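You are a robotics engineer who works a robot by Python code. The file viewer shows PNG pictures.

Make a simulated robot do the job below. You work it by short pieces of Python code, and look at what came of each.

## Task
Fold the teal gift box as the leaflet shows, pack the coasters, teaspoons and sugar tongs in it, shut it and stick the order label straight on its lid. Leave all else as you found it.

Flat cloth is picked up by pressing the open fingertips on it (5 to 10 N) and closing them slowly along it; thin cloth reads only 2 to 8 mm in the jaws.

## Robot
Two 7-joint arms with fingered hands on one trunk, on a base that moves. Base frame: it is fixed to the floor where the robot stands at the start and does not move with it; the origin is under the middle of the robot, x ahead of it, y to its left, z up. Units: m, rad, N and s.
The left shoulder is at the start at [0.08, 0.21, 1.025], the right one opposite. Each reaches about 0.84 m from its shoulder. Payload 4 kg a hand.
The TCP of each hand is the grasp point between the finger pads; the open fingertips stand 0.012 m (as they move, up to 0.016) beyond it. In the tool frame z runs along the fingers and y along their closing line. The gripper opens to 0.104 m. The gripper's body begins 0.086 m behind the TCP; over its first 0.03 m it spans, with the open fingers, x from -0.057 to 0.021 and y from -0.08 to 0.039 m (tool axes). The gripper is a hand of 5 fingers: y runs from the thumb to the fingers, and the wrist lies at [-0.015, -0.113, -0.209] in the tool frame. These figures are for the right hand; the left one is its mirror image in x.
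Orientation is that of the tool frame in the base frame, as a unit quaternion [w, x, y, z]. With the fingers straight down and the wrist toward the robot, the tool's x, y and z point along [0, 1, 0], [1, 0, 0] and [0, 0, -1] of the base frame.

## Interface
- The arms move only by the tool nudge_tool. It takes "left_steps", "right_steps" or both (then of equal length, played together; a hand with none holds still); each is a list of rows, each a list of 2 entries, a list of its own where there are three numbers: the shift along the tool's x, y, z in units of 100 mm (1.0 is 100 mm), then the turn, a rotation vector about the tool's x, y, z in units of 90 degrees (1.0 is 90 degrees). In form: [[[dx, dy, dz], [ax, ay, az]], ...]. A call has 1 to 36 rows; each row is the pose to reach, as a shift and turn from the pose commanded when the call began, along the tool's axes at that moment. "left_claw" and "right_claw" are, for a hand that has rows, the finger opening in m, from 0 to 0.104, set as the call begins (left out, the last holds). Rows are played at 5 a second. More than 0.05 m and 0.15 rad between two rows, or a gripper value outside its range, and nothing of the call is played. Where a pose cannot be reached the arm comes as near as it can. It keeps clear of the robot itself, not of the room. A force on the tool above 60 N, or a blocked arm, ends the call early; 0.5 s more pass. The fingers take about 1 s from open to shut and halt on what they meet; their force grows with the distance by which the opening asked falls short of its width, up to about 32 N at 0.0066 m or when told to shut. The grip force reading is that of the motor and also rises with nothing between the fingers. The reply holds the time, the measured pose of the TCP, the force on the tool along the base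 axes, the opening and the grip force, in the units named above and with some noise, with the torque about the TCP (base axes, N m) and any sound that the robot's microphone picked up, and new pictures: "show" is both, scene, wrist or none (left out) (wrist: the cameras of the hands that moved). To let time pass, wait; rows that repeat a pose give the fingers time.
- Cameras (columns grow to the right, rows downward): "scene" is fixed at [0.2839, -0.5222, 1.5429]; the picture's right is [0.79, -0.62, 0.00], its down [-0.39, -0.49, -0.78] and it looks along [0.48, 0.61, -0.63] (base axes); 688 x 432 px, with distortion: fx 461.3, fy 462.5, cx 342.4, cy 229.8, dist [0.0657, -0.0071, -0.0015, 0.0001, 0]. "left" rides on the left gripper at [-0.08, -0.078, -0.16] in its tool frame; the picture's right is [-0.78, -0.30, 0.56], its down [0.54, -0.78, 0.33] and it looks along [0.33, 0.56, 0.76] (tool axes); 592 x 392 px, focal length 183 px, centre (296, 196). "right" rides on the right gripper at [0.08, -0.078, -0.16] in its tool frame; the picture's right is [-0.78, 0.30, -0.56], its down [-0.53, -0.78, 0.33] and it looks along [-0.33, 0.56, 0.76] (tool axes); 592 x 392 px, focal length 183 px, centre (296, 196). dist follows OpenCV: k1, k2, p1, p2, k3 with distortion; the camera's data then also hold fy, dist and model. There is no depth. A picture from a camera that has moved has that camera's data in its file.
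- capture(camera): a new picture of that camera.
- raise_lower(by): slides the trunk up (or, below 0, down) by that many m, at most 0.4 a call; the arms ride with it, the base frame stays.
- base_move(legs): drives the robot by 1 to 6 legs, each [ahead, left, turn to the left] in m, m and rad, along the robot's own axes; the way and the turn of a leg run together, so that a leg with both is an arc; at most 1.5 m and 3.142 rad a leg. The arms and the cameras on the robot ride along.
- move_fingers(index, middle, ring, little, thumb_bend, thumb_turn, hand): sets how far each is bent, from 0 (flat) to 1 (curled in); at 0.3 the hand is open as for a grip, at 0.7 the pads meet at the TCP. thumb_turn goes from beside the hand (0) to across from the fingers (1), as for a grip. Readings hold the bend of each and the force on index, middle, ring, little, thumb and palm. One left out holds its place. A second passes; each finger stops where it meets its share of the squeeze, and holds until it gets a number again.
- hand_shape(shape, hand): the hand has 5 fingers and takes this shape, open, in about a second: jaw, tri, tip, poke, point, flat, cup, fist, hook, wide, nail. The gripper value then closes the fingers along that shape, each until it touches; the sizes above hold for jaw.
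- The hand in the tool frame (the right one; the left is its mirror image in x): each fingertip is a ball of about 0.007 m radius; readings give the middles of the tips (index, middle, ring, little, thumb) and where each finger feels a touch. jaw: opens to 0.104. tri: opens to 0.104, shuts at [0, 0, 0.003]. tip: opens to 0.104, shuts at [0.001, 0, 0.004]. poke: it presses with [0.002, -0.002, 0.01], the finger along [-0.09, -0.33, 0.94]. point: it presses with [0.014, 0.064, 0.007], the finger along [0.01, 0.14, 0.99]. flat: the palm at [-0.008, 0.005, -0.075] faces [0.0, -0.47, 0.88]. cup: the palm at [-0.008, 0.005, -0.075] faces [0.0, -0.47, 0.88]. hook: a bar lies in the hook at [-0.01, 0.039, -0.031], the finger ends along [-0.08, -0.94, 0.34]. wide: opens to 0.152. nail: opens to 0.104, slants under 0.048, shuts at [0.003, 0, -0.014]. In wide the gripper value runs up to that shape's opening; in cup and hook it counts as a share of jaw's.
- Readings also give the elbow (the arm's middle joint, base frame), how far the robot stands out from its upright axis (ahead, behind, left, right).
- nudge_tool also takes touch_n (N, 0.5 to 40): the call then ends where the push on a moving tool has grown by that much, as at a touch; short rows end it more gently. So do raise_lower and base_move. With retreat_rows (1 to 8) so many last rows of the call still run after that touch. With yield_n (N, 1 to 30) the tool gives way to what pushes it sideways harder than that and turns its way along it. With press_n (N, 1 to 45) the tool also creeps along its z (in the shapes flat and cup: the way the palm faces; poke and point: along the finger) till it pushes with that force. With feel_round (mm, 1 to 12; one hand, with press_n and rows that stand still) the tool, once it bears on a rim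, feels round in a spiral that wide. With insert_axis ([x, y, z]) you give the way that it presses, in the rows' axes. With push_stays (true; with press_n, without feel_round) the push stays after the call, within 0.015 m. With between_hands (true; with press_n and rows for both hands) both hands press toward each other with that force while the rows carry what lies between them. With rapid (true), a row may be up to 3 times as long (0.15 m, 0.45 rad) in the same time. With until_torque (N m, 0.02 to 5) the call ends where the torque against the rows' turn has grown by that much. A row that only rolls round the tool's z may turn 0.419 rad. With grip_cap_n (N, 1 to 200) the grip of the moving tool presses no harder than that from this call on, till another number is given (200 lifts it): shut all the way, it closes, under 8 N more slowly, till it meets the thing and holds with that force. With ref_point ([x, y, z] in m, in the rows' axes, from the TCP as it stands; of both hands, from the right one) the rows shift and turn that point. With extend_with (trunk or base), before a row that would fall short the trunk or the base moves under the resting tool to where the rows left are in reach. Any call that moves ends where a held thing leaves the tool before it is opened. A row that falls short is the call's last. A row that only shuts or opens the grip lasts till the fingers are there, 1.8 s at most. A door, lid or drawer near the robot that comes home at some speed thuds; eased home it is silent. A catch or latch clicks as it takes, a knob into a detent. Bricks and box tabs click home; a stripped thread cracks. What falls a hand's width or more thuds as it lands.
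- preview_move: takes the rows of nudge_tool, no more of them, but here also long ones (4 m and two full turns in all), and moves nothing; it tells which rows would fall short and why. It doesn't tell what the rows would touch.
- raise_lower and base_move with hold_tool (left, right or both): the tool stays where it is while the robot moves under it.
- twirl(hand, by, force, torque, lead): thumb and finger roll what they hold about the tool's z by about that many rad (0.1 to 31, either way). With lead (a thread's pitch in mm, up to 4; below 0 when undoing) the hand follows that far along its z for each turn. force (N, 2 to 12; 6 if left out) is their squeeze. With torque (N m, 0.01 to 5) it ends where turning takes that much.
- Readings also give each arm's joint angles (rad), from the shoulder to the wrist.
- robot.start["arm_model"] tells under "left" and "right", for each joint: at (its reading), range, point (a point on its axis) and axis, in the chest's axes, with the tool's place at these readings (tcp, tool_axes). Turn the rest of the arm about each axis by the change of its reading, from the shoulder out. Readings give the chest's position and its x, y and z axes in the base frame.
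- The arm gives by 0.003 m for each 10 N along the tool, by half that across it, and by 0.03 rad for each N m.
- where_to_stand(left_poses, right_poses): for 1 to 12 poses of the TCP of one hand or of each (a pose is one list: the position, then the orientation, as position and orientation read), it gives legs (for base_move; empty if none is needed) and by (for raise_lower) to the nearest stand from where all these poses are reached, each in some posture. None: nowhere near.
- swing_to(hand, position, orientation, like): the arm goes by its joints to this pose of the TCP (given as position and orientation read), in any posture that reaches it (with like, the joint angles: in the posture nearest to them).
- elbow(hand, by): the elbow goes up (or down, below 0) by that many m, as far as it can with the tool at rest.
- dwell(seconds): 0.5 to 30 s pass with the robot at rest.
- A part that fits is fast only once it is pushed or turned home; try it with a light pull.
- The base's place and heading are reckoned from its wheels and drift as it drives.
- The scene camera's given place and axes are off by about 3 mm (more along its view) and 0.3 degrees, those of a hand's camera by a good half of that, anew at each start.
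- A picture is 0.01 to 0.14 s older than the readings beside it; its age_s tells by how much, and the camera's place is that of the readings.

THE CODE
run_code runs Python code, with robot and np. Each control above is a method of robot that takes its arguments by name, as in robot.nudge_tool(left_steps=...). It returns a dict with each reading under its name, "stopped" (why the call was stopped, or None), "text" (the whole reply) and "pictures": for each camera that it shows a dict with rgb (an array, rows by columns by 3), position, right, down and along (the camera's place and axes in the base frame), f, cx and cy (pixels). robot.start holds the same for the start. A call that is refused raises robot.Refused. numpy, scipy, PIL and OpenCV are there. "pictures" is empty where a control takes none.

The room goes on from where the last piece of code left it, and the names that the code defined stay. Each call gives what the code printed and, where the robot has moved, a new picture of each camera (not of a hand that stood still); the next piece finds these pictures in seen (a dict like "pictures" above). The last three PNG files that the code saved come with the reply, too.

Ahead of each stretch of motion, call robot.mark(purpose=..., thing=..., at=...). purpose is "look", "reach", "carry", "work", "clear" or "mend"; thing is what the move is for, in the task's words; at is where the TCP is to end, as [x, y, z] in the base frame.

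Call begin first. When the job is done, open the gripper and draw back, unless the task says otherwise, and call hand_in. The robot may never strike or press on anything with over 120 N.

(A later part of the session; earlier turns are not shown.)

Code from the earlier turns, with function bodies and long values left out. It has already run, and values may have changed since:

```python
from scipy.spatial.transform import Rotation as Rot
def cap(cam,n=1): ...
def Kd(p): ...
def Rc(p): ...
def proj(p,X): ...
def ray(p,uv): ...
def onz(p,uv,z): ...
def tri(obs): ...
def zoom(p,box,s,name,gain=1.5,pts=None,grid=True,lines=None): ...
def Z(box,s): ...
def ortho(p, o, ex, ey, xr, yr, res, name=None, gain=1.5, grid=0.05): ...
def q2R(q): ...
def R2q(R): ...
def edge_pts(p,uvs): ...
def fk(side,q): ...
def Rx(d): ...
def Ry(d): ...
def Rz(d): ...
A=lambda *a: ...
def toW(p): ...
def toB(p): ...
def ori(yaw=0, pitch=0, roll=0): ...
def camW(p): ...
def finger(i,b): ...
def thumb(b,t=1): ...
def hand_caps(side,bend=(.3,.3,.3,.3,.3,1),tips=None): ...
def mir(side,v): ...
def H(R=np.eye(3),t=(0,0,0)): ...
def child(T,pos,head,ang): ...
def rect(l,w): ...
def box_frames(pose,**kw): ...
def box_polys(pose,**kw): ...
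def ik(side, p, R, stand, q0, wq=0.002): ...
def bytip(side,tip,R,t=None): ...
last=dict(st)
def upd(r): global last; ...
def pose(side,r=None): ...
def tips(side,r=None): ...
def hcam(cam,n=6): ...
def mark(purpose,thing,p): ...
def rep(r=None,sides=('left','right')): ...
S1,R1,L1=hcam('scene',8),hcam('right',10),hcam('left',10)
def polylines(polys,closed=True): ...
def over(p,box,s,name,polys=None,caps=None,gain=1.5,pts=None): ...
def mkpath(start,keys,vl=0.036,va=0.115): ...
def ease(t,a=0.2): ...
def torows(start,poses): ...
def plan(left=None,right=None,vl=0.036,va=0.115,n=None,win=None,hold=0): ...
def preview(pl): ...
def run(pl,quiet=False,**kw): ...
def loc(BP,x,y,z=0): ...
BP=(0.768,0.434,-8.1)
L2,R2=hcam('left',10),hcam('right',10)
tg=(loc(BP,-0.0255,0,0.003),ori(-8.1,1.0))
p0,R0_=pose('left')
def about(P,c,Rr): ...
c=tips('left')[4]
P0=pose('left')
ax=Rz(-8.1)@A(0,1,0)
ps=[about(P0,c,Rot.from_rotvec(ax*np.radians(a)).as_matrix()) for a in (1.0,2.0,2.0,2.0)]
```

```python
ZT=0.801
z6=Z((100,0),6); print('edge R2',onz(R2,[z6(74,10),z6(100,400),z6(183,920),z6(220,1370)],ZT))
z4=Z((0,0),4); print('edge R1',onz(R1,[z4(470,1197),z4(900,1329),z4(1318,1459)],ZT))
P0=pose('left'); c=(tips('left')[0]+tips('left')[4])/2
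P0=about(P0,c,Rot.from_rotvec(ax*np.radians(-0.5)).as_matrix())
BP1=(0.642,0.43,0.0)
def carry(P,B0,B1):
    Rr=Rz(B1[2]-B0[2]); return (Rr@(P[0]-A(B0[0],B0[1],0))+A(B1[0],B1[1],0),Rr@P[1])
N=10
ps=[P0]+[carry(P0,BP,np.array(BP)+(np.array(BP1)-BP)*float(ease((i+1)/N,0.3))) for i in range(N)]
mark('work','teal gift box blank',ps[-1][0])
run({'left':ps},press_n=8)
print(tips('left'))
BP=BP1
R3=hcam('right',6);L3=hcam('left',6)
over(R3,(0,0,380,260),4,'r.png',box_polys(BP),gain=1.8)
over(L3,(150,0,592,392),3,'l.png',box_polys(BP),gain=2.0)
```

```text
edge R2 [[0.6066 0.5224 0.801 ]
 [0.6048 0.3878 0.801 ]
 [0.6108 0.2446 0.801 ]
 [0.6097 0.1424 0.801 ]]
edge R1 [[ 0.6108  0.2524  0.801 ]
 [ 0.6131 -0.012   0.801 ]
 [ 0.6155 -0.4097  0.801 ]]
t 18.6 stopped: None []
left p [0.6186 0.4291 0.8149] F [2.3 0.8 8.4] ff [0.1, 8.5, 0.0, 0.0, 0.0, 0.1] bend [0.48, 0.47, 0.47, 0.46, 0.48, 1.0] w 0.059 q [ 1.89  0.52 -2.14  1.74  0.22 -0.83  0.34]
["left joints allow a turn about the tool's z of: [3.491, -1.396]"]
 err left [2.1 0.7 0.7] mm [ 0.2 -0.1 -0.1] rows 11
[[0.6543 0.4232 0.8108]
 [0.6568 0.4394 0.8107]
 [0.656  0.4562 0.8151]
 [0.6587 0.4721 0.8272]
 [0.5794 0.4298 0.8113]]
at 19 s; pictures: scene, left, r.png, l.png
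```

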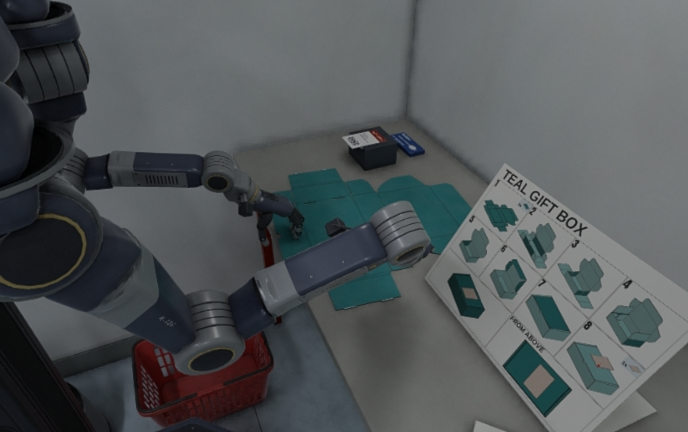

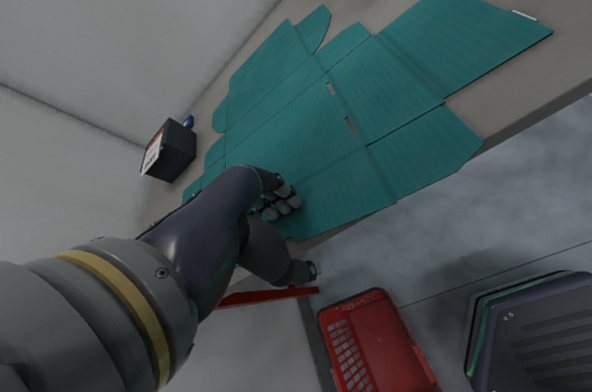

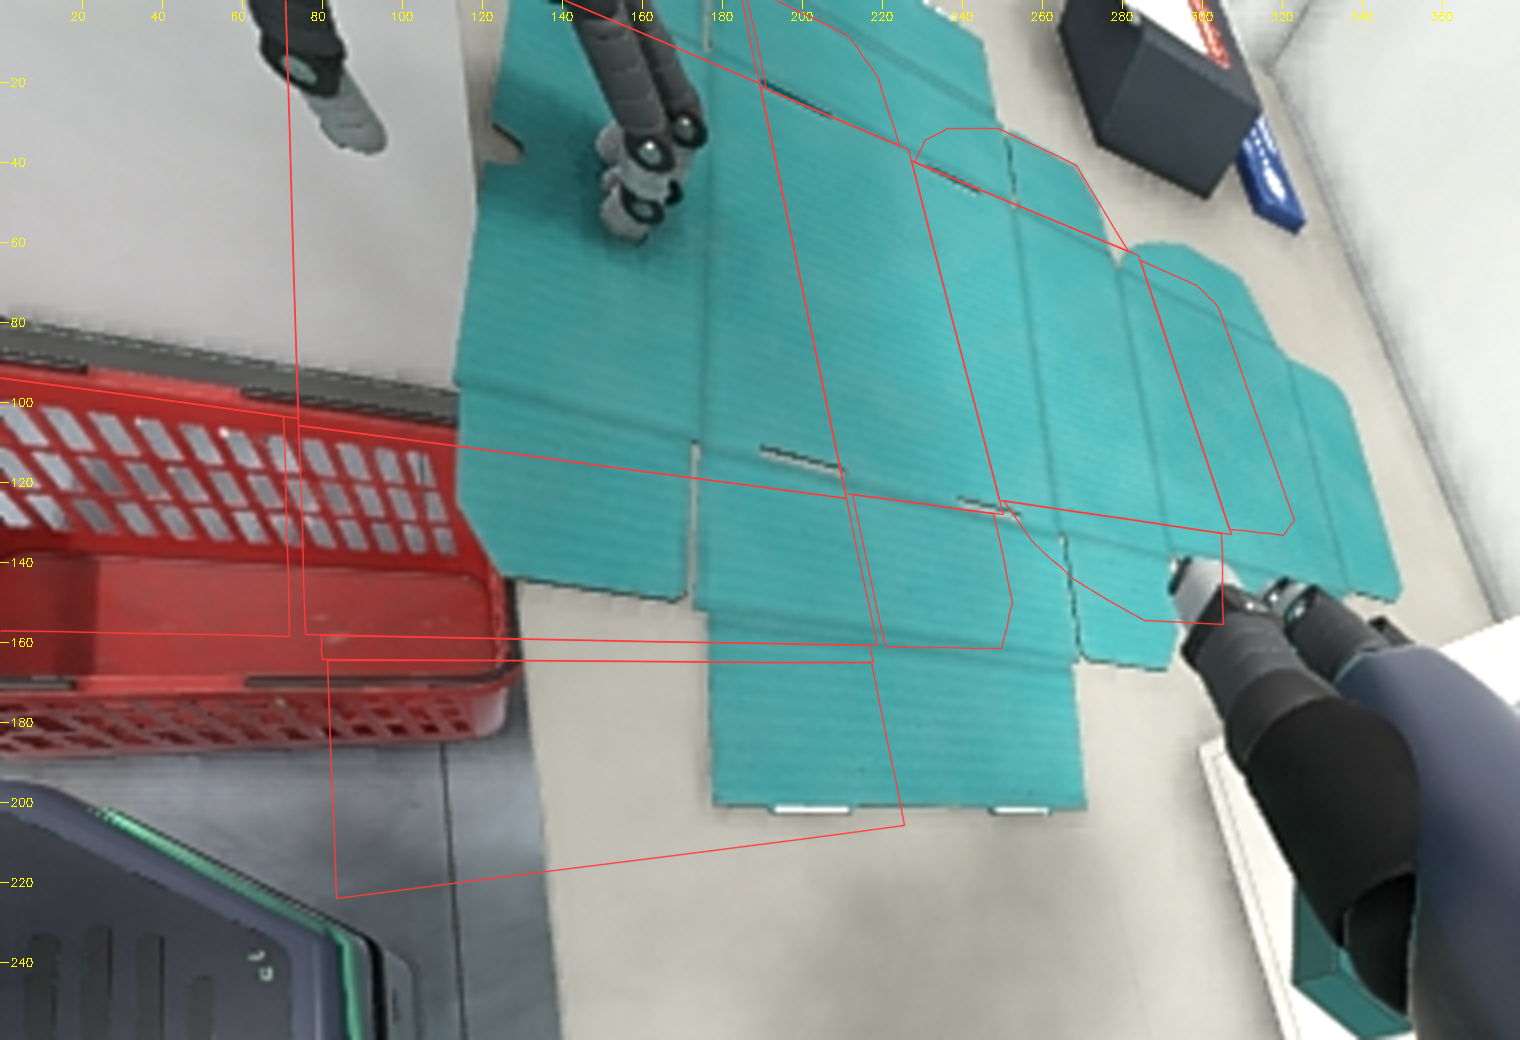

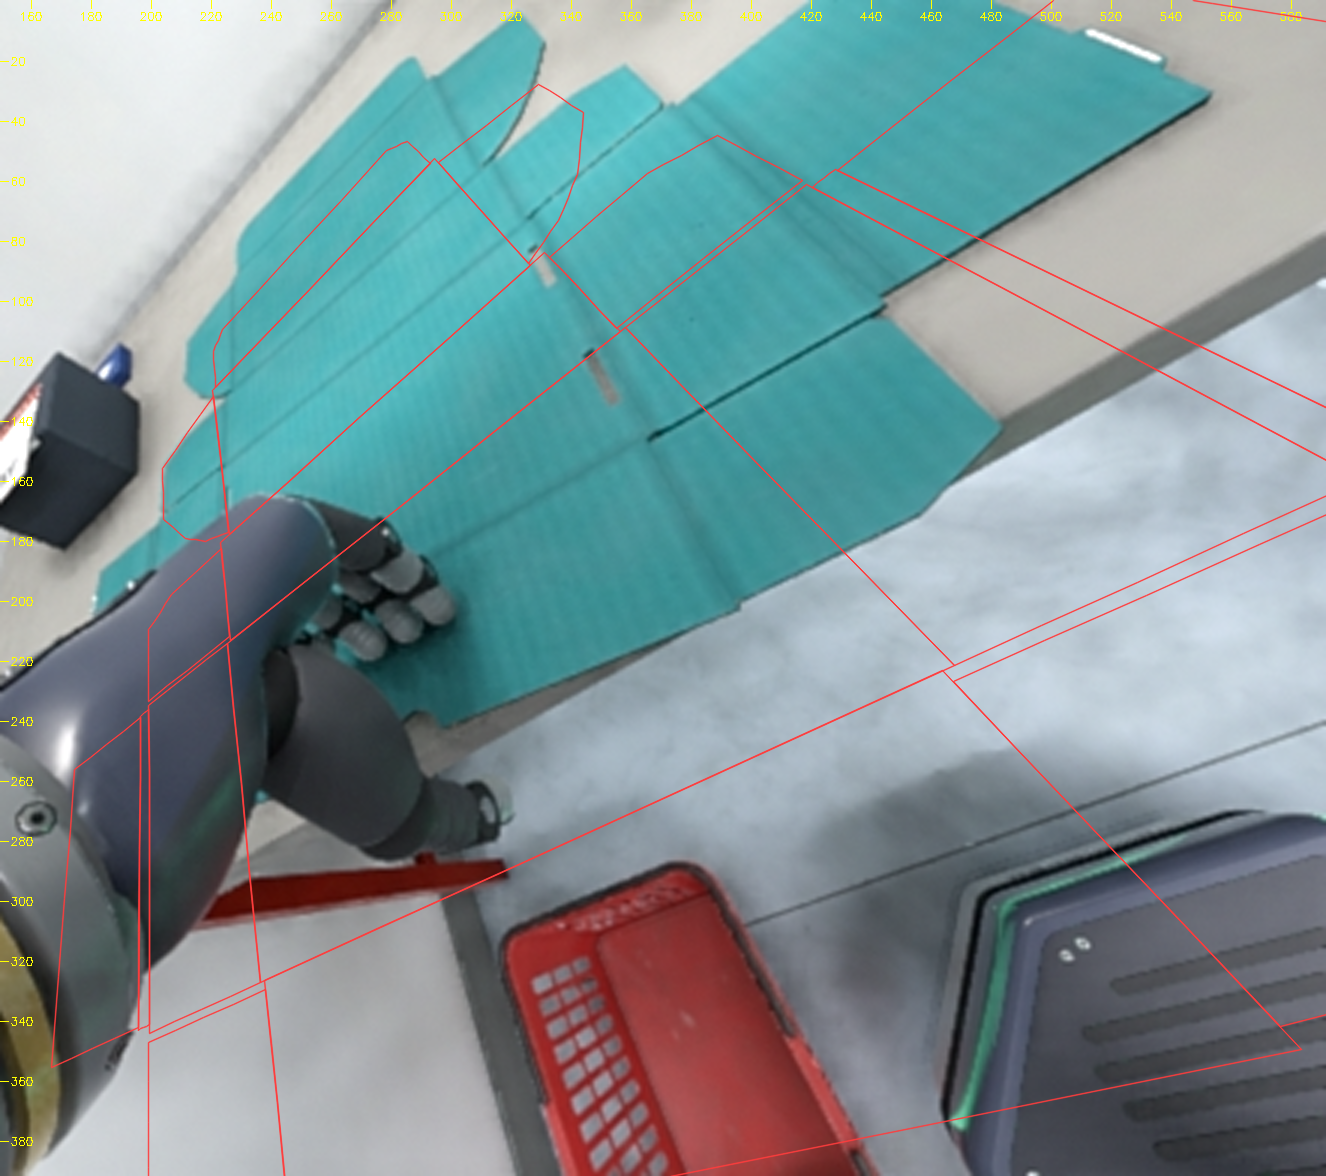

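```python
BP=(0.765,0.434,-8.2)
over(R3,(100,0,380,230),5,'r.png',box_polys(BP),gain=1.8)
tg=(loc(BP,-0.003,0,0.022),ori(-8.2,0.4))
p0,R0_=pose('left')
mark('mend','teal gift box blank',tg[0])
run(plan(left=[(p0+A(0.025,0,0.022),R0_),(tg[0]+A(-0.03,0,0.016),tg[1]),tg]),left_claw=0.104)
print(np.array(last['left_fingertips']),tips('left'))
```

```text
t 20.4 stopped: None []
left p [0.7604 0.4336 0.8156] F [-0.1 -0.4  0.9] ff [0.0, 0.6, 0.1, 0.0, 0.0, 0.0] bend [0.31, 0.3, 0.3, 0.3, 0.3, 0.97] w 0.1031 q [ 1.01  0.74 -1.53  1.25  0.61 -0.74  0.25]
["left joints allow a turn about the tool's z of: [1.571, -2.269]"]
 err left [-1.7 -0.8 -7.4] mm [-0.1  1.1  0.6] rows 6
[[-0.0053  0.0576  0.0026]
 [ 0.0109  0.0596  0.0036]
 [ 0.0279  0.0589  0.0015]
 [ 0.0433  0.057  -0.0191]
 [ 0.0003 -0.0592  0.0022]] [[0.8167 0.4207 0.8123]
 [0.8208 0.4365 0.8112]
 [0.8224 0.4535 0.8133]
 [0.8228 0.469  0.8338]
 [0.7017 0.4418 0.8141]]
at 20 s; pictures: scene, left, r.png
```

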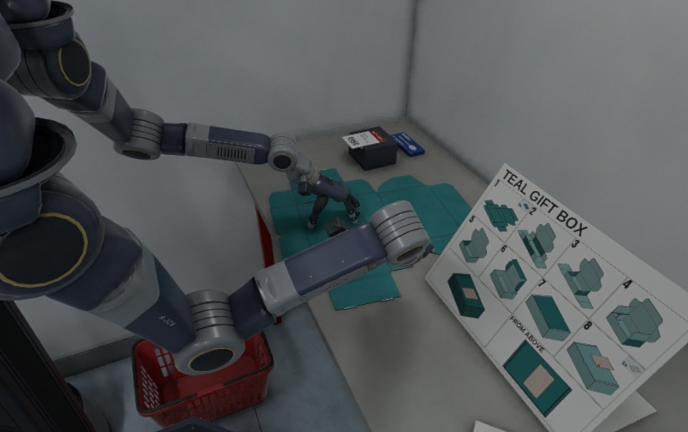

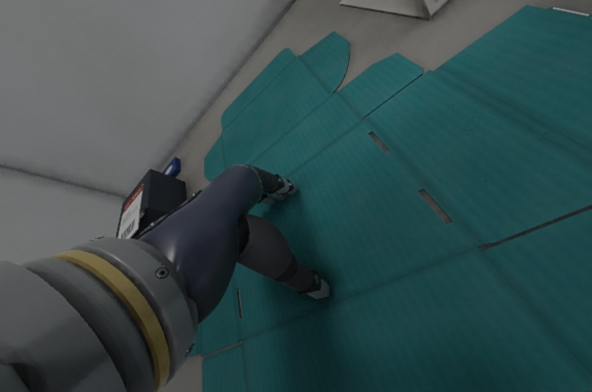

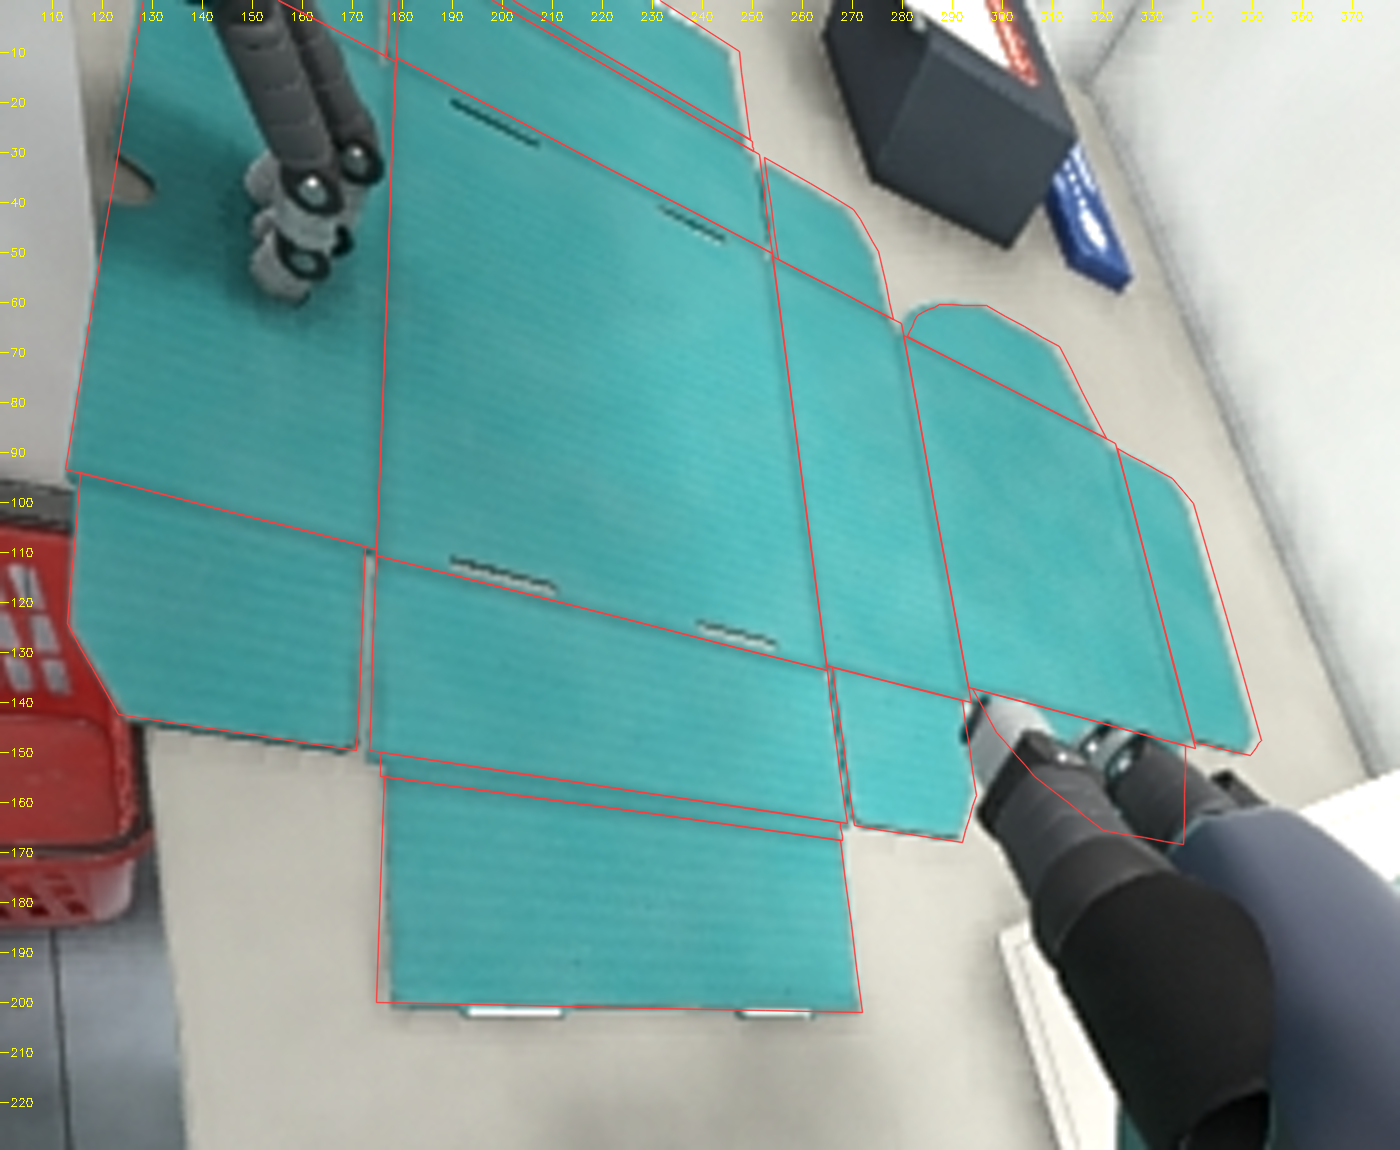

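```python
R4=hcam('right',6);L4=hcam('left',6)
over(R4,(100,0,380,230),5,'r.png',box_polys(BP),gain=1.8)
over(L4,(200,0,592,392),4,'l.png',box_polys(BP),gain=2.0)
```

```text
at 20 s; pictures: r.png, l.png
```

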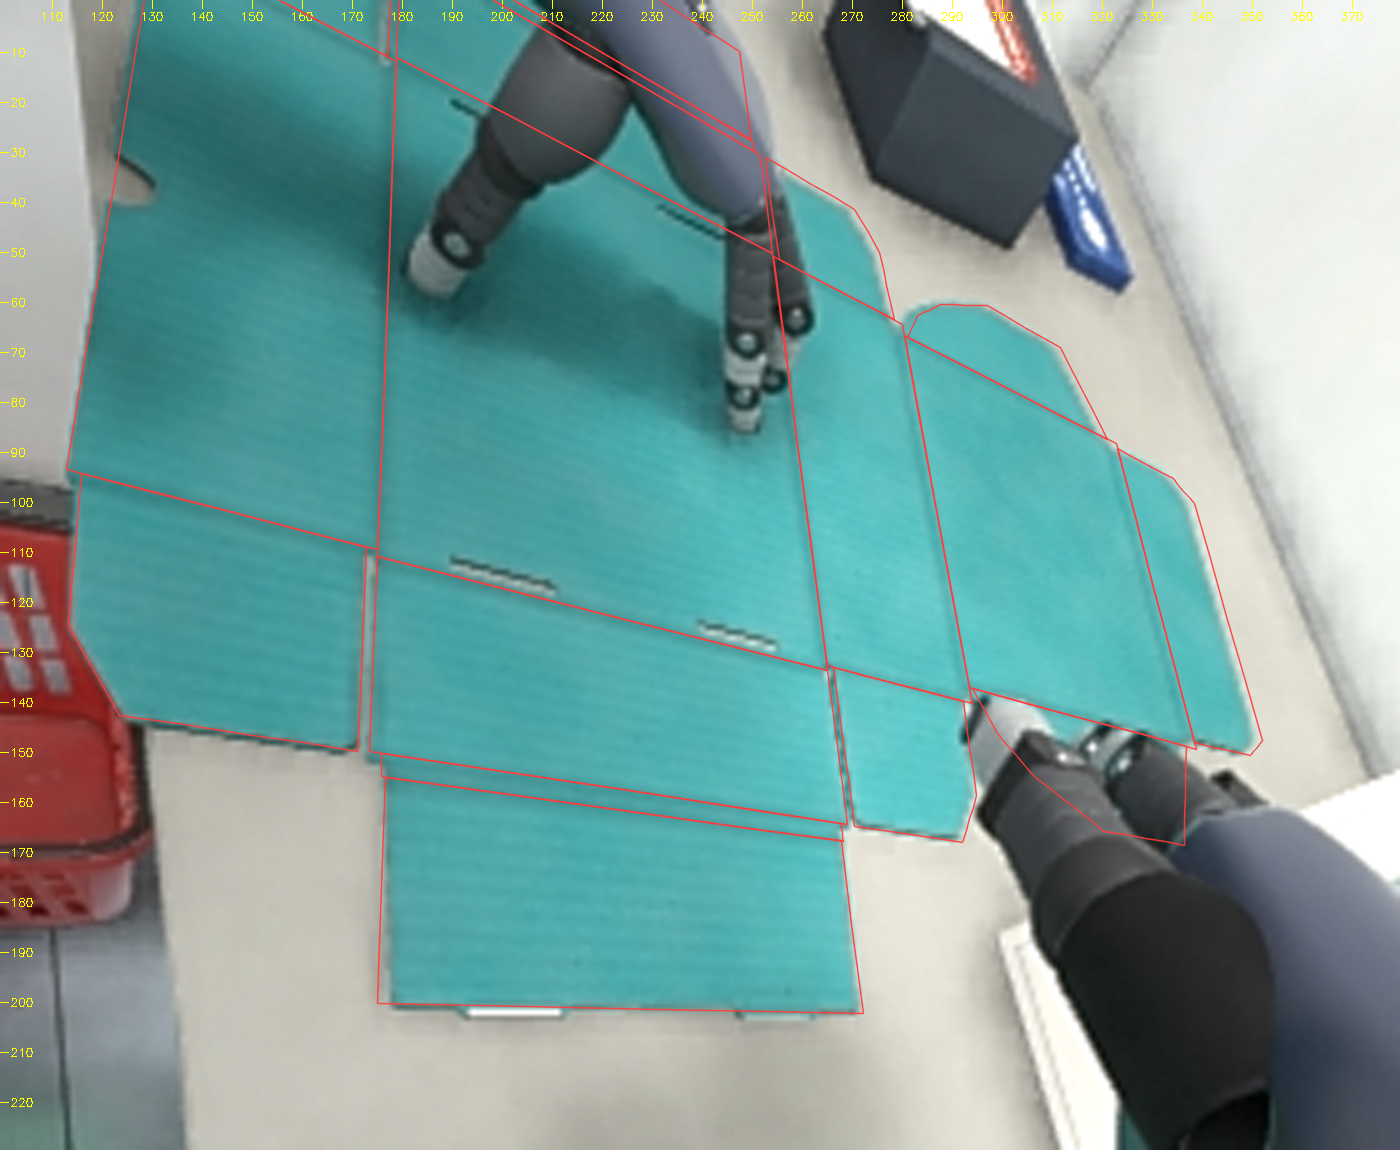

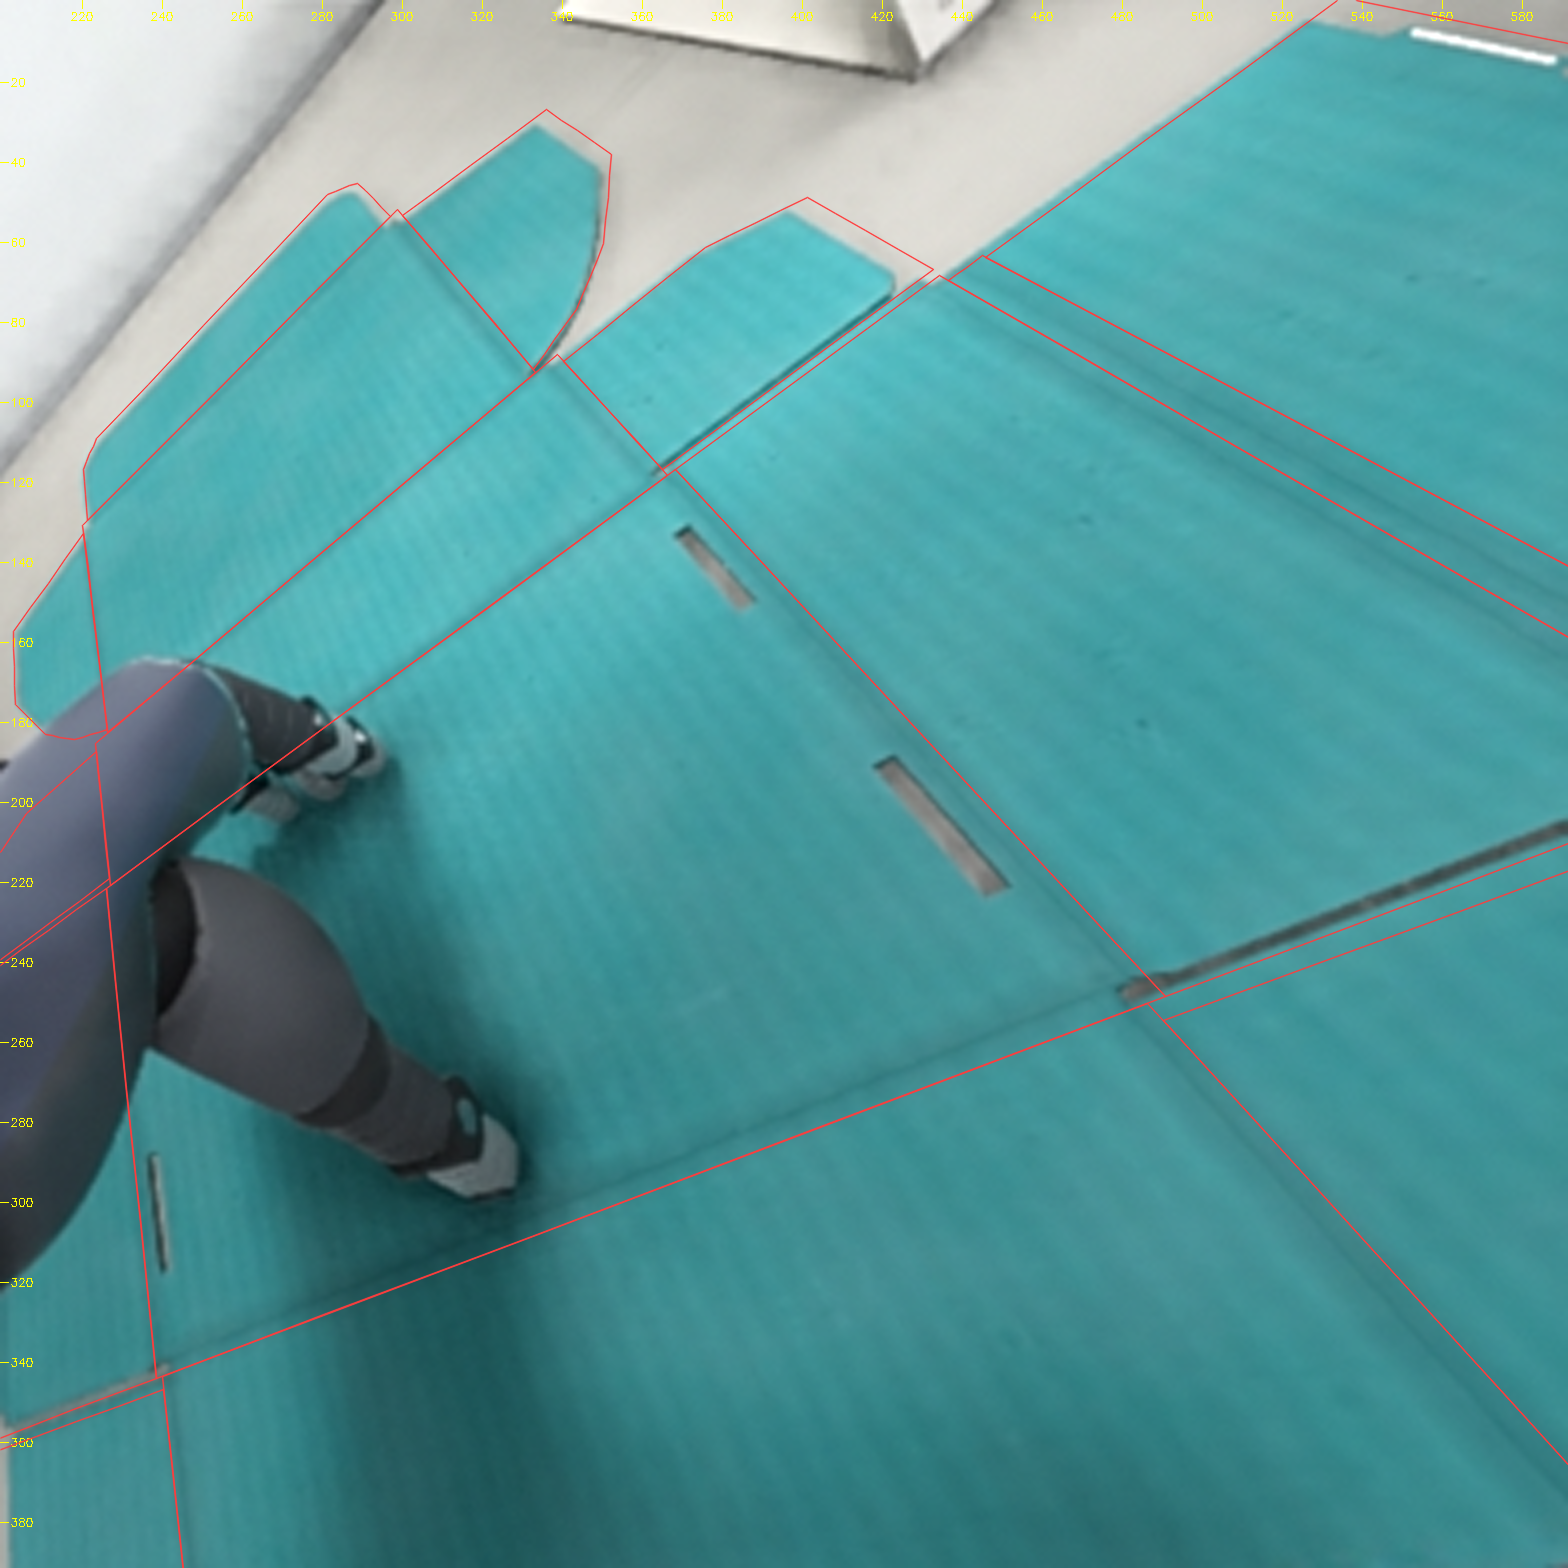

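```python
BP=(0.7655,0.434,-8.2)
P0=pose('left'); c=tips('left')[1]; ax=Rz(-8.2)@A(0,1,0)
P0=about(P0,c,Rot.from_rotvec(ax*np.radians(-1.3)).as_matrix())
Bm=tuple(np.array(BP)+(np.array(BP1)-BP)*0.25)
ps=[P0]*4+[carry(P0,BP,np.array(BP)+(np.array(Bm)-BP)*f) for f in (0.2,0.5,0.8,1)]
mark('work','teal gift box blank',carry(P0,BP,BP1)[0])
run({'left':ps},press_n=7)
print(tips('left'))
R4=hcam('right',4)
over(R4,(60,0,380,230),4,'r.png',box_polys(Bm),gain=1.8)
```

```text
t 22.4 stopped: None []
left p [0.7307 0.4329 0.8132] F [2.6 0.2 6.8] ff [0.1, 5.4, 0.0, 0.0, 1.1, 0.1] bend [0.31, 0.29, 0.3, 0.3, 0.36, 0.98] w 0.0959 q [ 1.18  0.64 -1.6   1.37  0.48 -0.73  0.27]
["left joints allow a turn about the tool's z of: [1.92, -2.618]"]
 err left [ 1.3  0.5 -1.1] mm [-0.2 -0.8 -0.4] rows 8
[[0.7875 0.4216 0.8121]
 [0.7918 0.4382 0.8119]
 [0.7922 0.4545 0.813 ]
 [0.7914 0.4702 0.8335]
 [0.6711 0.438  0.8101]]
at 24 s; pictures: scene, left, r.png
```

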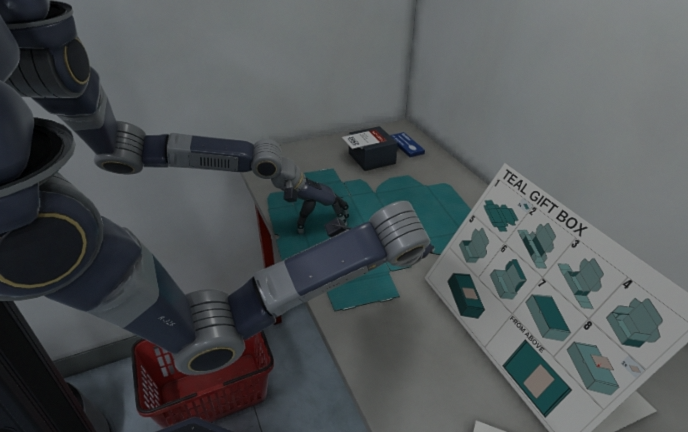

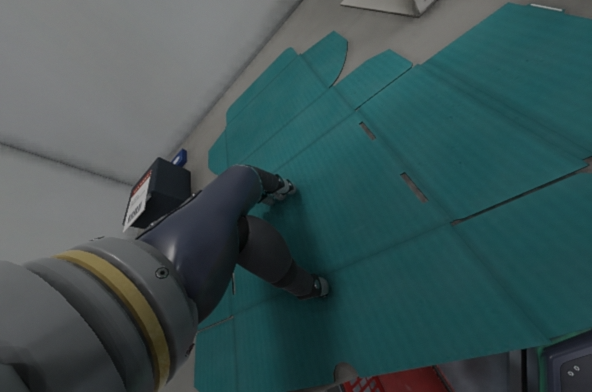

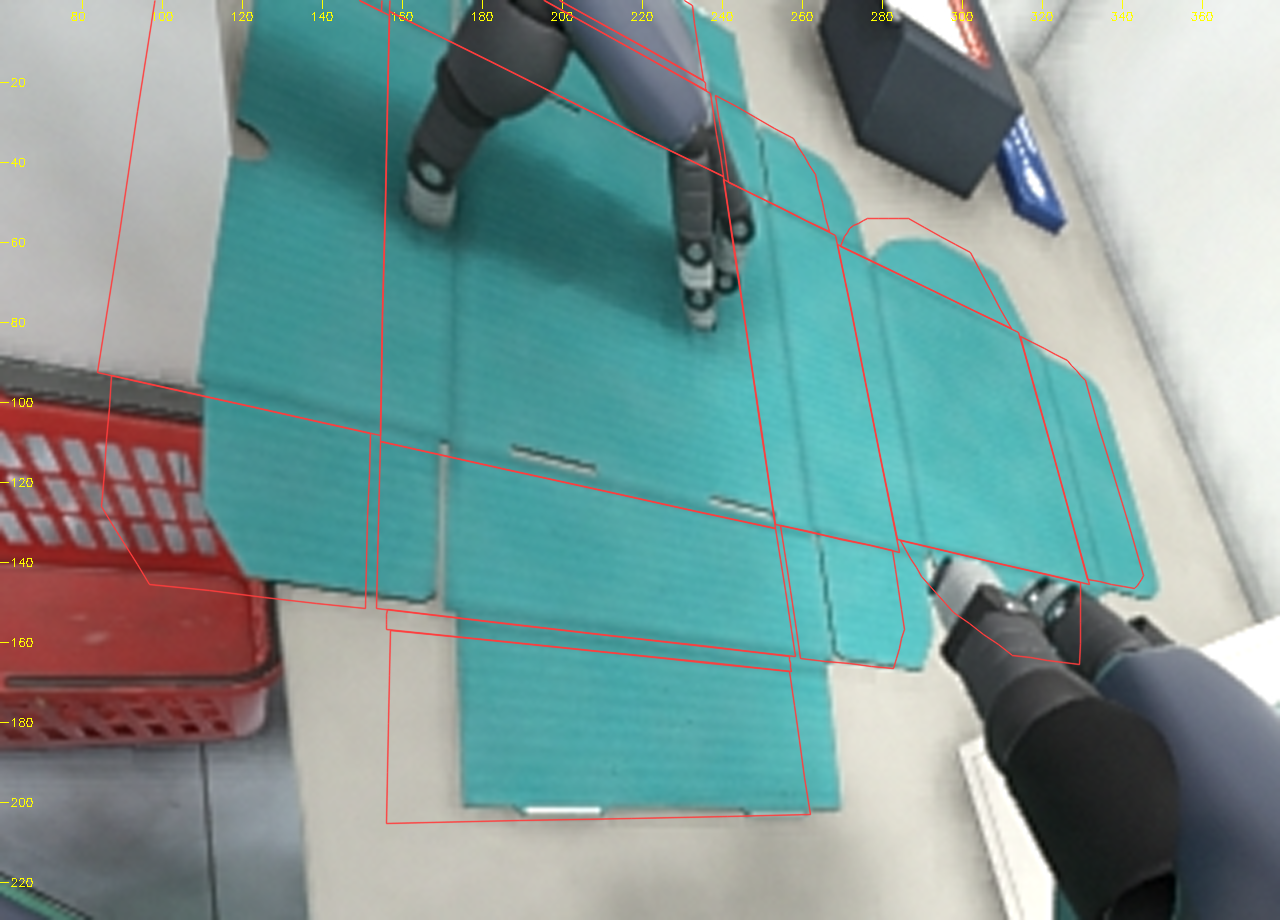

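```python
BP=(0.7615,0.434,-8.2)
over(R4,(100,0,380,230),4,'r.png',box_polys(BP),gain=1.8)
p0,R0_=pose('left')
tg=(loc(BP,0.022,0,0.03),ori(-8.2,0.0))
mark('mend','teal gift box blank',tg[0])
run(plan(left=[(p0+A(0.01,0,0.018),R0_),tg]))
upd(robot.hand_shape(shape='wide',hand='left')); rep(sides=['left'])
print(np.array(last['left_fingertips']),tips('left'))
```

```text
t 25.1 stopped: None []
left p [0.7826 0.4311 0.8236] F [ 0.   0.  -0.5] ff [0.0, 0.0, 0.0, 0.0, 0.1, 0.0] bend [0.31, 0.3, 0.3, 0.3, 0.31, 0.97] w 0.1018 q [ 0.91  0.78 -1.45  1.18  0.66 -0.75  0.22]
["left joints allow a turn about the tool's z of: [1.396, -2.094]"]
 err left [-0.7  0.2 -7.4] mm [ 0.1  0.8 -0.1] rows 3
t 26.0 stopped: None []
left p [0.7805 0.4307 0.8247] F [-0.5 -0.1  0.7] ff [0.0, 0.1, 0.1, 0.0, 0.1, 0.0] bend [0.14, 0.17, 0.16, 0.03, 0.0, 1.0] w 0.1495 q [ 0.92  0.77 -1.46  1.18  0.65 -0.75  0.22]
[[-0.0064  0.0817 -0.0128]
 [ 0.0115  0.0812 -0.0119]
 [ 0.0282  0.0788 -0.013 ]
 [ 0.045   0.0752 -0.0334]
 [ 0.     -0.0838 -0.014 ]] [[0.8606 0.4128 0.8367]
 [0.8626 0.4305 0.8358]
 [0.8626 0.4474 0.8369]
 [0.8617 0.4645 0.8573]
 [0.6977 0.4427 0.8395]]
at 26 s; pictures: scene, left, r.png
```

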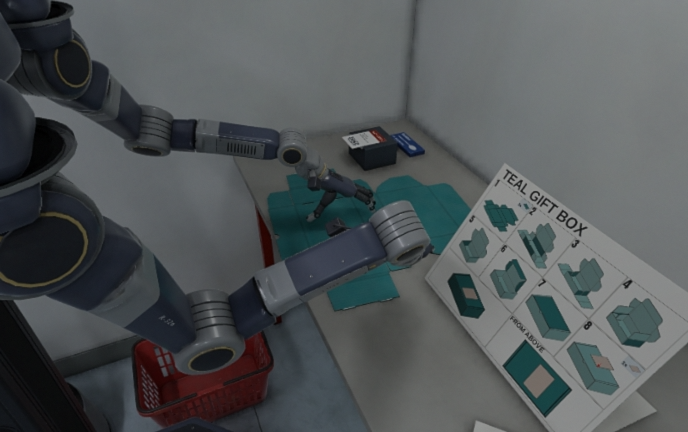

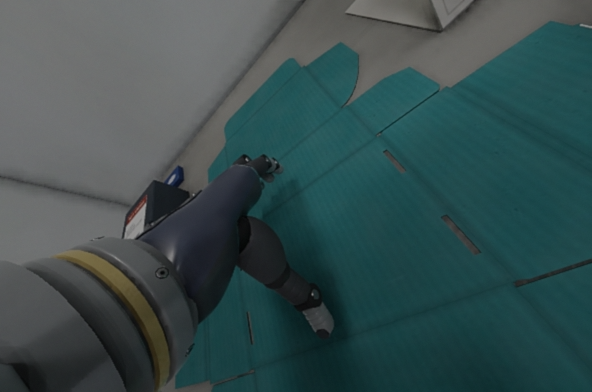

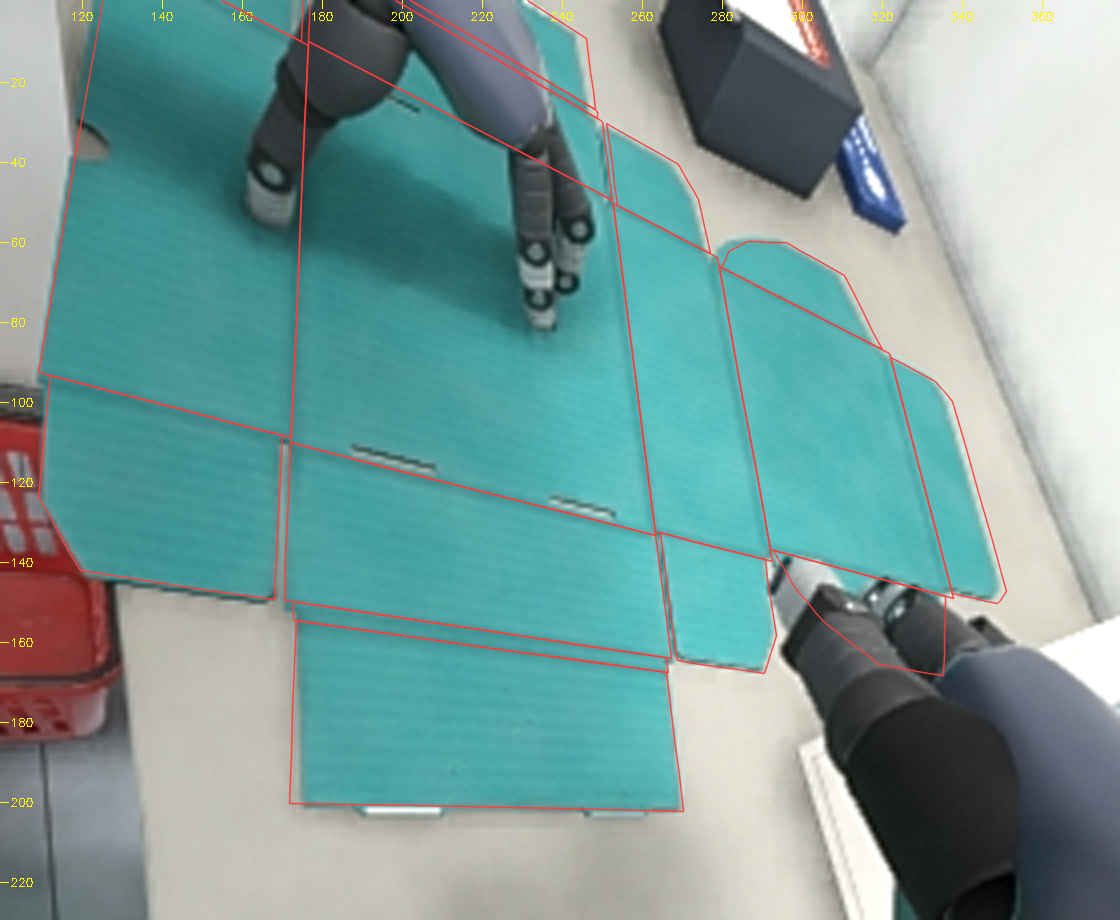

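```python
p0,R0_=pose('left'); ax=Rz(-8.2)@A(0,1,0)
P0=(p0+A(0.002,0,-0.024),ori(-8.2,0.0))
mark('reach','teal gift box blank',P0[0])
run(plan(left=[P0],n=3))
P0=pose('left')
Bm=tuple(np.array(BP)+(np.array(BP1)-BP)*0.25)
ps=[P0]*4+[carry(P0,BP,np.array(BP)+(np.array(Bm)-BP)*f) for f in (0.2,0.5,0.8,1)]
mark('work','teal gift box blank',carry(P0,BP,BP1)[0])
run({'left':ps},press_n=6)
print(tips('left'))
R4=hcam('right',4)
over(R4,(60,0,380,230),4,'r.png',box_polys(Bm),gain=1.8)
```

```text
t 26.9 stopped: None []
left p [0.7836 0.4322 0.8004] F [ 0.1  1.1 -0.3] ff [0.0, 0.1, 0.1, 0.0, 0.1, 0.0] bend [0.14, 0.16, 0.13, 0.0, 0.0, 1.0] w 0.1514 q [ 0.89  0.76 -1.47  1.1   0.66 -0.67  0.21]
["left joints allow a turn about the tool's z of: [1.222, -1.92]"]
 err left [ 1.1  1.4 -0.3] mm [-0.2  0.5 -0.1] rows 3
t 29.0 stopped: None []
left p [0.756  0.4304 0.7947] F [2.  0.2 5.9] ff [0.1, 4.4, 0.0, 0.1, 1.6, 0.1] bend [0.14, 0.15, 0.13, 0.0, 0.0, 1.0] w 0.1513 q [ 1.02  0.66 -1.5   1.22  0.53 -0.69  0.25]
["left joints allow a turn about the tool's z of: [1.571, -2.094]"]
 err left [ 2.2 -1.5 -5.7] mm [ 0.  -1.1  0.1] rows 8
[[0.8378 0.4159 0.8098]
 [0.8416 0.4325 0.8092]
 [0.8408 0.4493 0.8132]
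 [0.8387 0.4681 0.8336]
 [0.6722 0.4392 0.8101]]
at 29 s; pictures: scene, left, r.png
```

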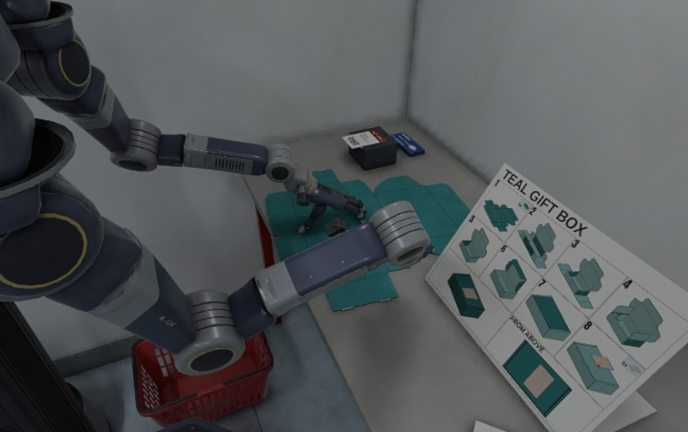

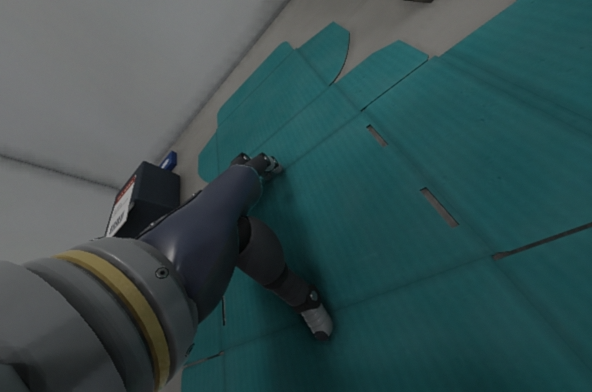

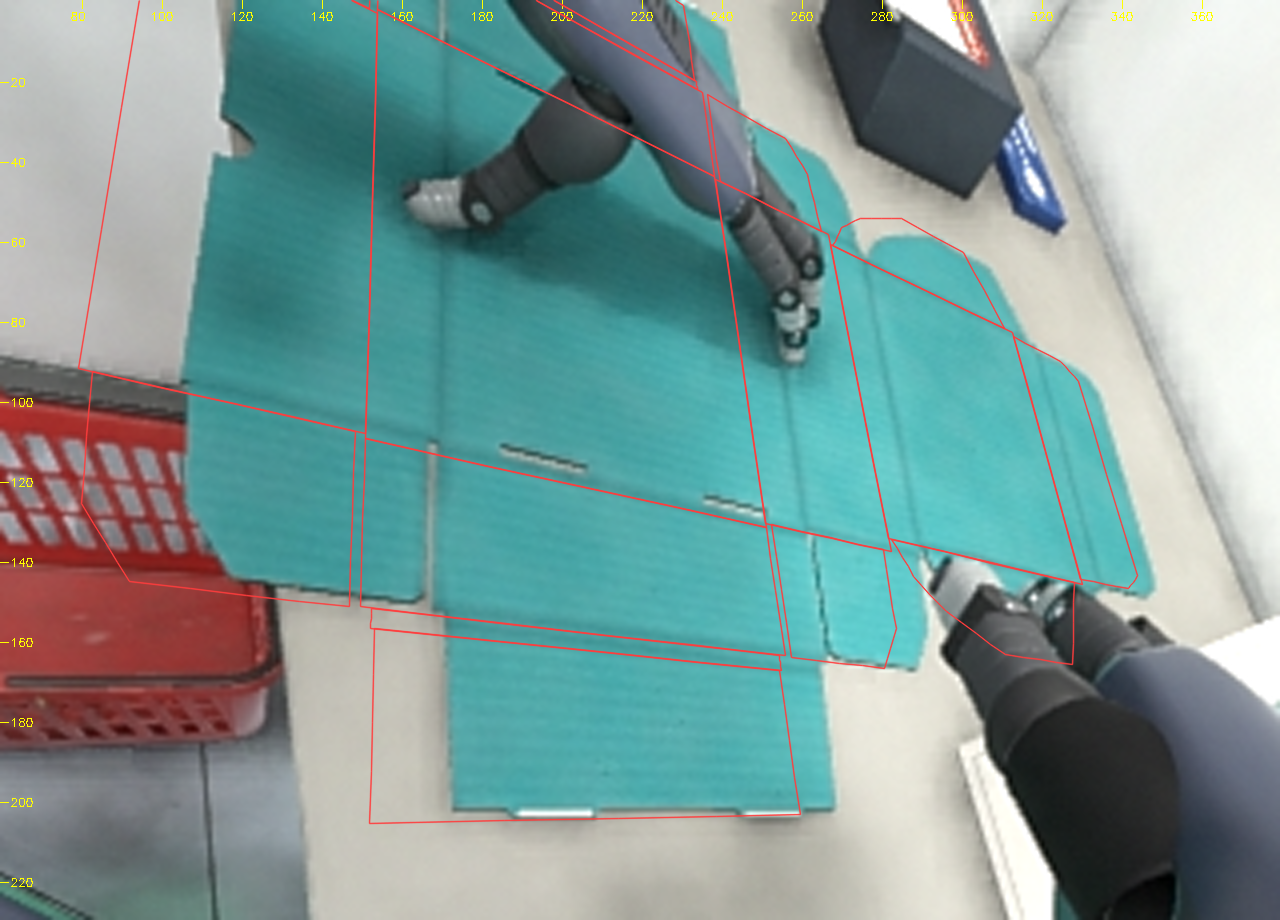

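```python
BP=(0.7575,0.4345,-8.2)
def tipt(side,i): return np.array(last[side+'_fingertips'][i])
def at(side,i,pt,R,t=None): return (np.array(pt,float)-R@(tipt(side,i) if t is None else t),R)
tLm=A(0.0115,0.083,-0.0135)
kL=at('left',1,loc(BP,0.095,0.243,0.02),ori(0,-4),tLm)
kR=at('right',1,loc(BP,0.095,-0.243,0.02),ori(12,-18))
pL,RL_=pose('left')
pl=plan(left=[(pL+A(0,0.01,0.035),RL_),(kL[0]+A(0,-0.04,0.02),kL[1]),(kL[0]+A(0,0,0.006),kL[1])],right=[kR])
preview(pl)
mark('mend','teal gift box blank',kL[0])
run(pl)
print(tips('left'),tips('right'))
R5=hcam('right',4);L5=hcam('left',4)
over(R5,(0,0,450,392),3,'r.png',box_polys(BP),gain=1.6,pts=tips('right'))
over(L5,(150,0,592,392),3,'l.png',box_polys(BP),gain=1.9,pts=tips('left'))
```

```text
every row is in reach
left fingertips at the last pose, as now bent (base frame): [[1.016, 0.405, 0.823], [1.022, 0.421, 0.823], [1.025, 0.437, 0.826], [1.026, 0.456, 0.848], [0.857, 0.452, 0.839]]
right fingertips at the last pose, as now bent (base frame): [[0.831, -0.004, 0.83], [0.837, -0.028, 0.821], [0.83, -0.048, 0.828], [0.808, -0.07, 0.844], [0.8, 0.026, 0.863]]
t 31.3 stopped: None []
left p [0.8007 0.6497 0.8158] F [ 0.9 -0.3  0.1] ff [0.0, 0.0, 0.0, 0.1, 0.0, 0.0] bend [0.14, 0.16, 0.13, 0.0, 0.0, 1.0] w 0.1513 q [ 0.86  0.98 -1.21  0.53  1.25 -0.71 -0.51]
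right p [0.7102 0.1701 0.8358] F [0.2 0.6 0.7] ff [0.1, 0.1, 0.0, 0.0, 0.0, 0.0] bend [0.0, 0.01, 0.0, 0.02, 0.7, 0.0] w 0.0 q [-0.7   0.55  0.43  1.14 -0.25 -1.31  0.1 ]
["left joints allow a turn about the tool's z of: [0.175, -1.396]", "right joints allow a turn about the tool's z of: [1.396, -1.396]"]
 err left [-1.8 -0.2 -3.5] mm [ 0.1  0.7 -0.1] rows 9
 err right [-0.3  0.7  0.1] mm [-0.  -0.1 -0.1] rows 9
[[0.8845 0.6438 0.8232]
 [0.8843 0.6606 0.8214]
 [0.8844 0.6774 0.8268]
 [0.8822 0.6957 0.8476]
 [0.7182 0.6497 0.8378]] [[0.8047 0.202  0.8299]
 [0.8167 0.1809 0.8213]
 [0.815  0.1596 0.8283]
 [0.7993 0.134  0.8448]
 [0.7684 0.224  0.8641]]
at 31 s; pictures: scene, right, left, r.png, l.png
```

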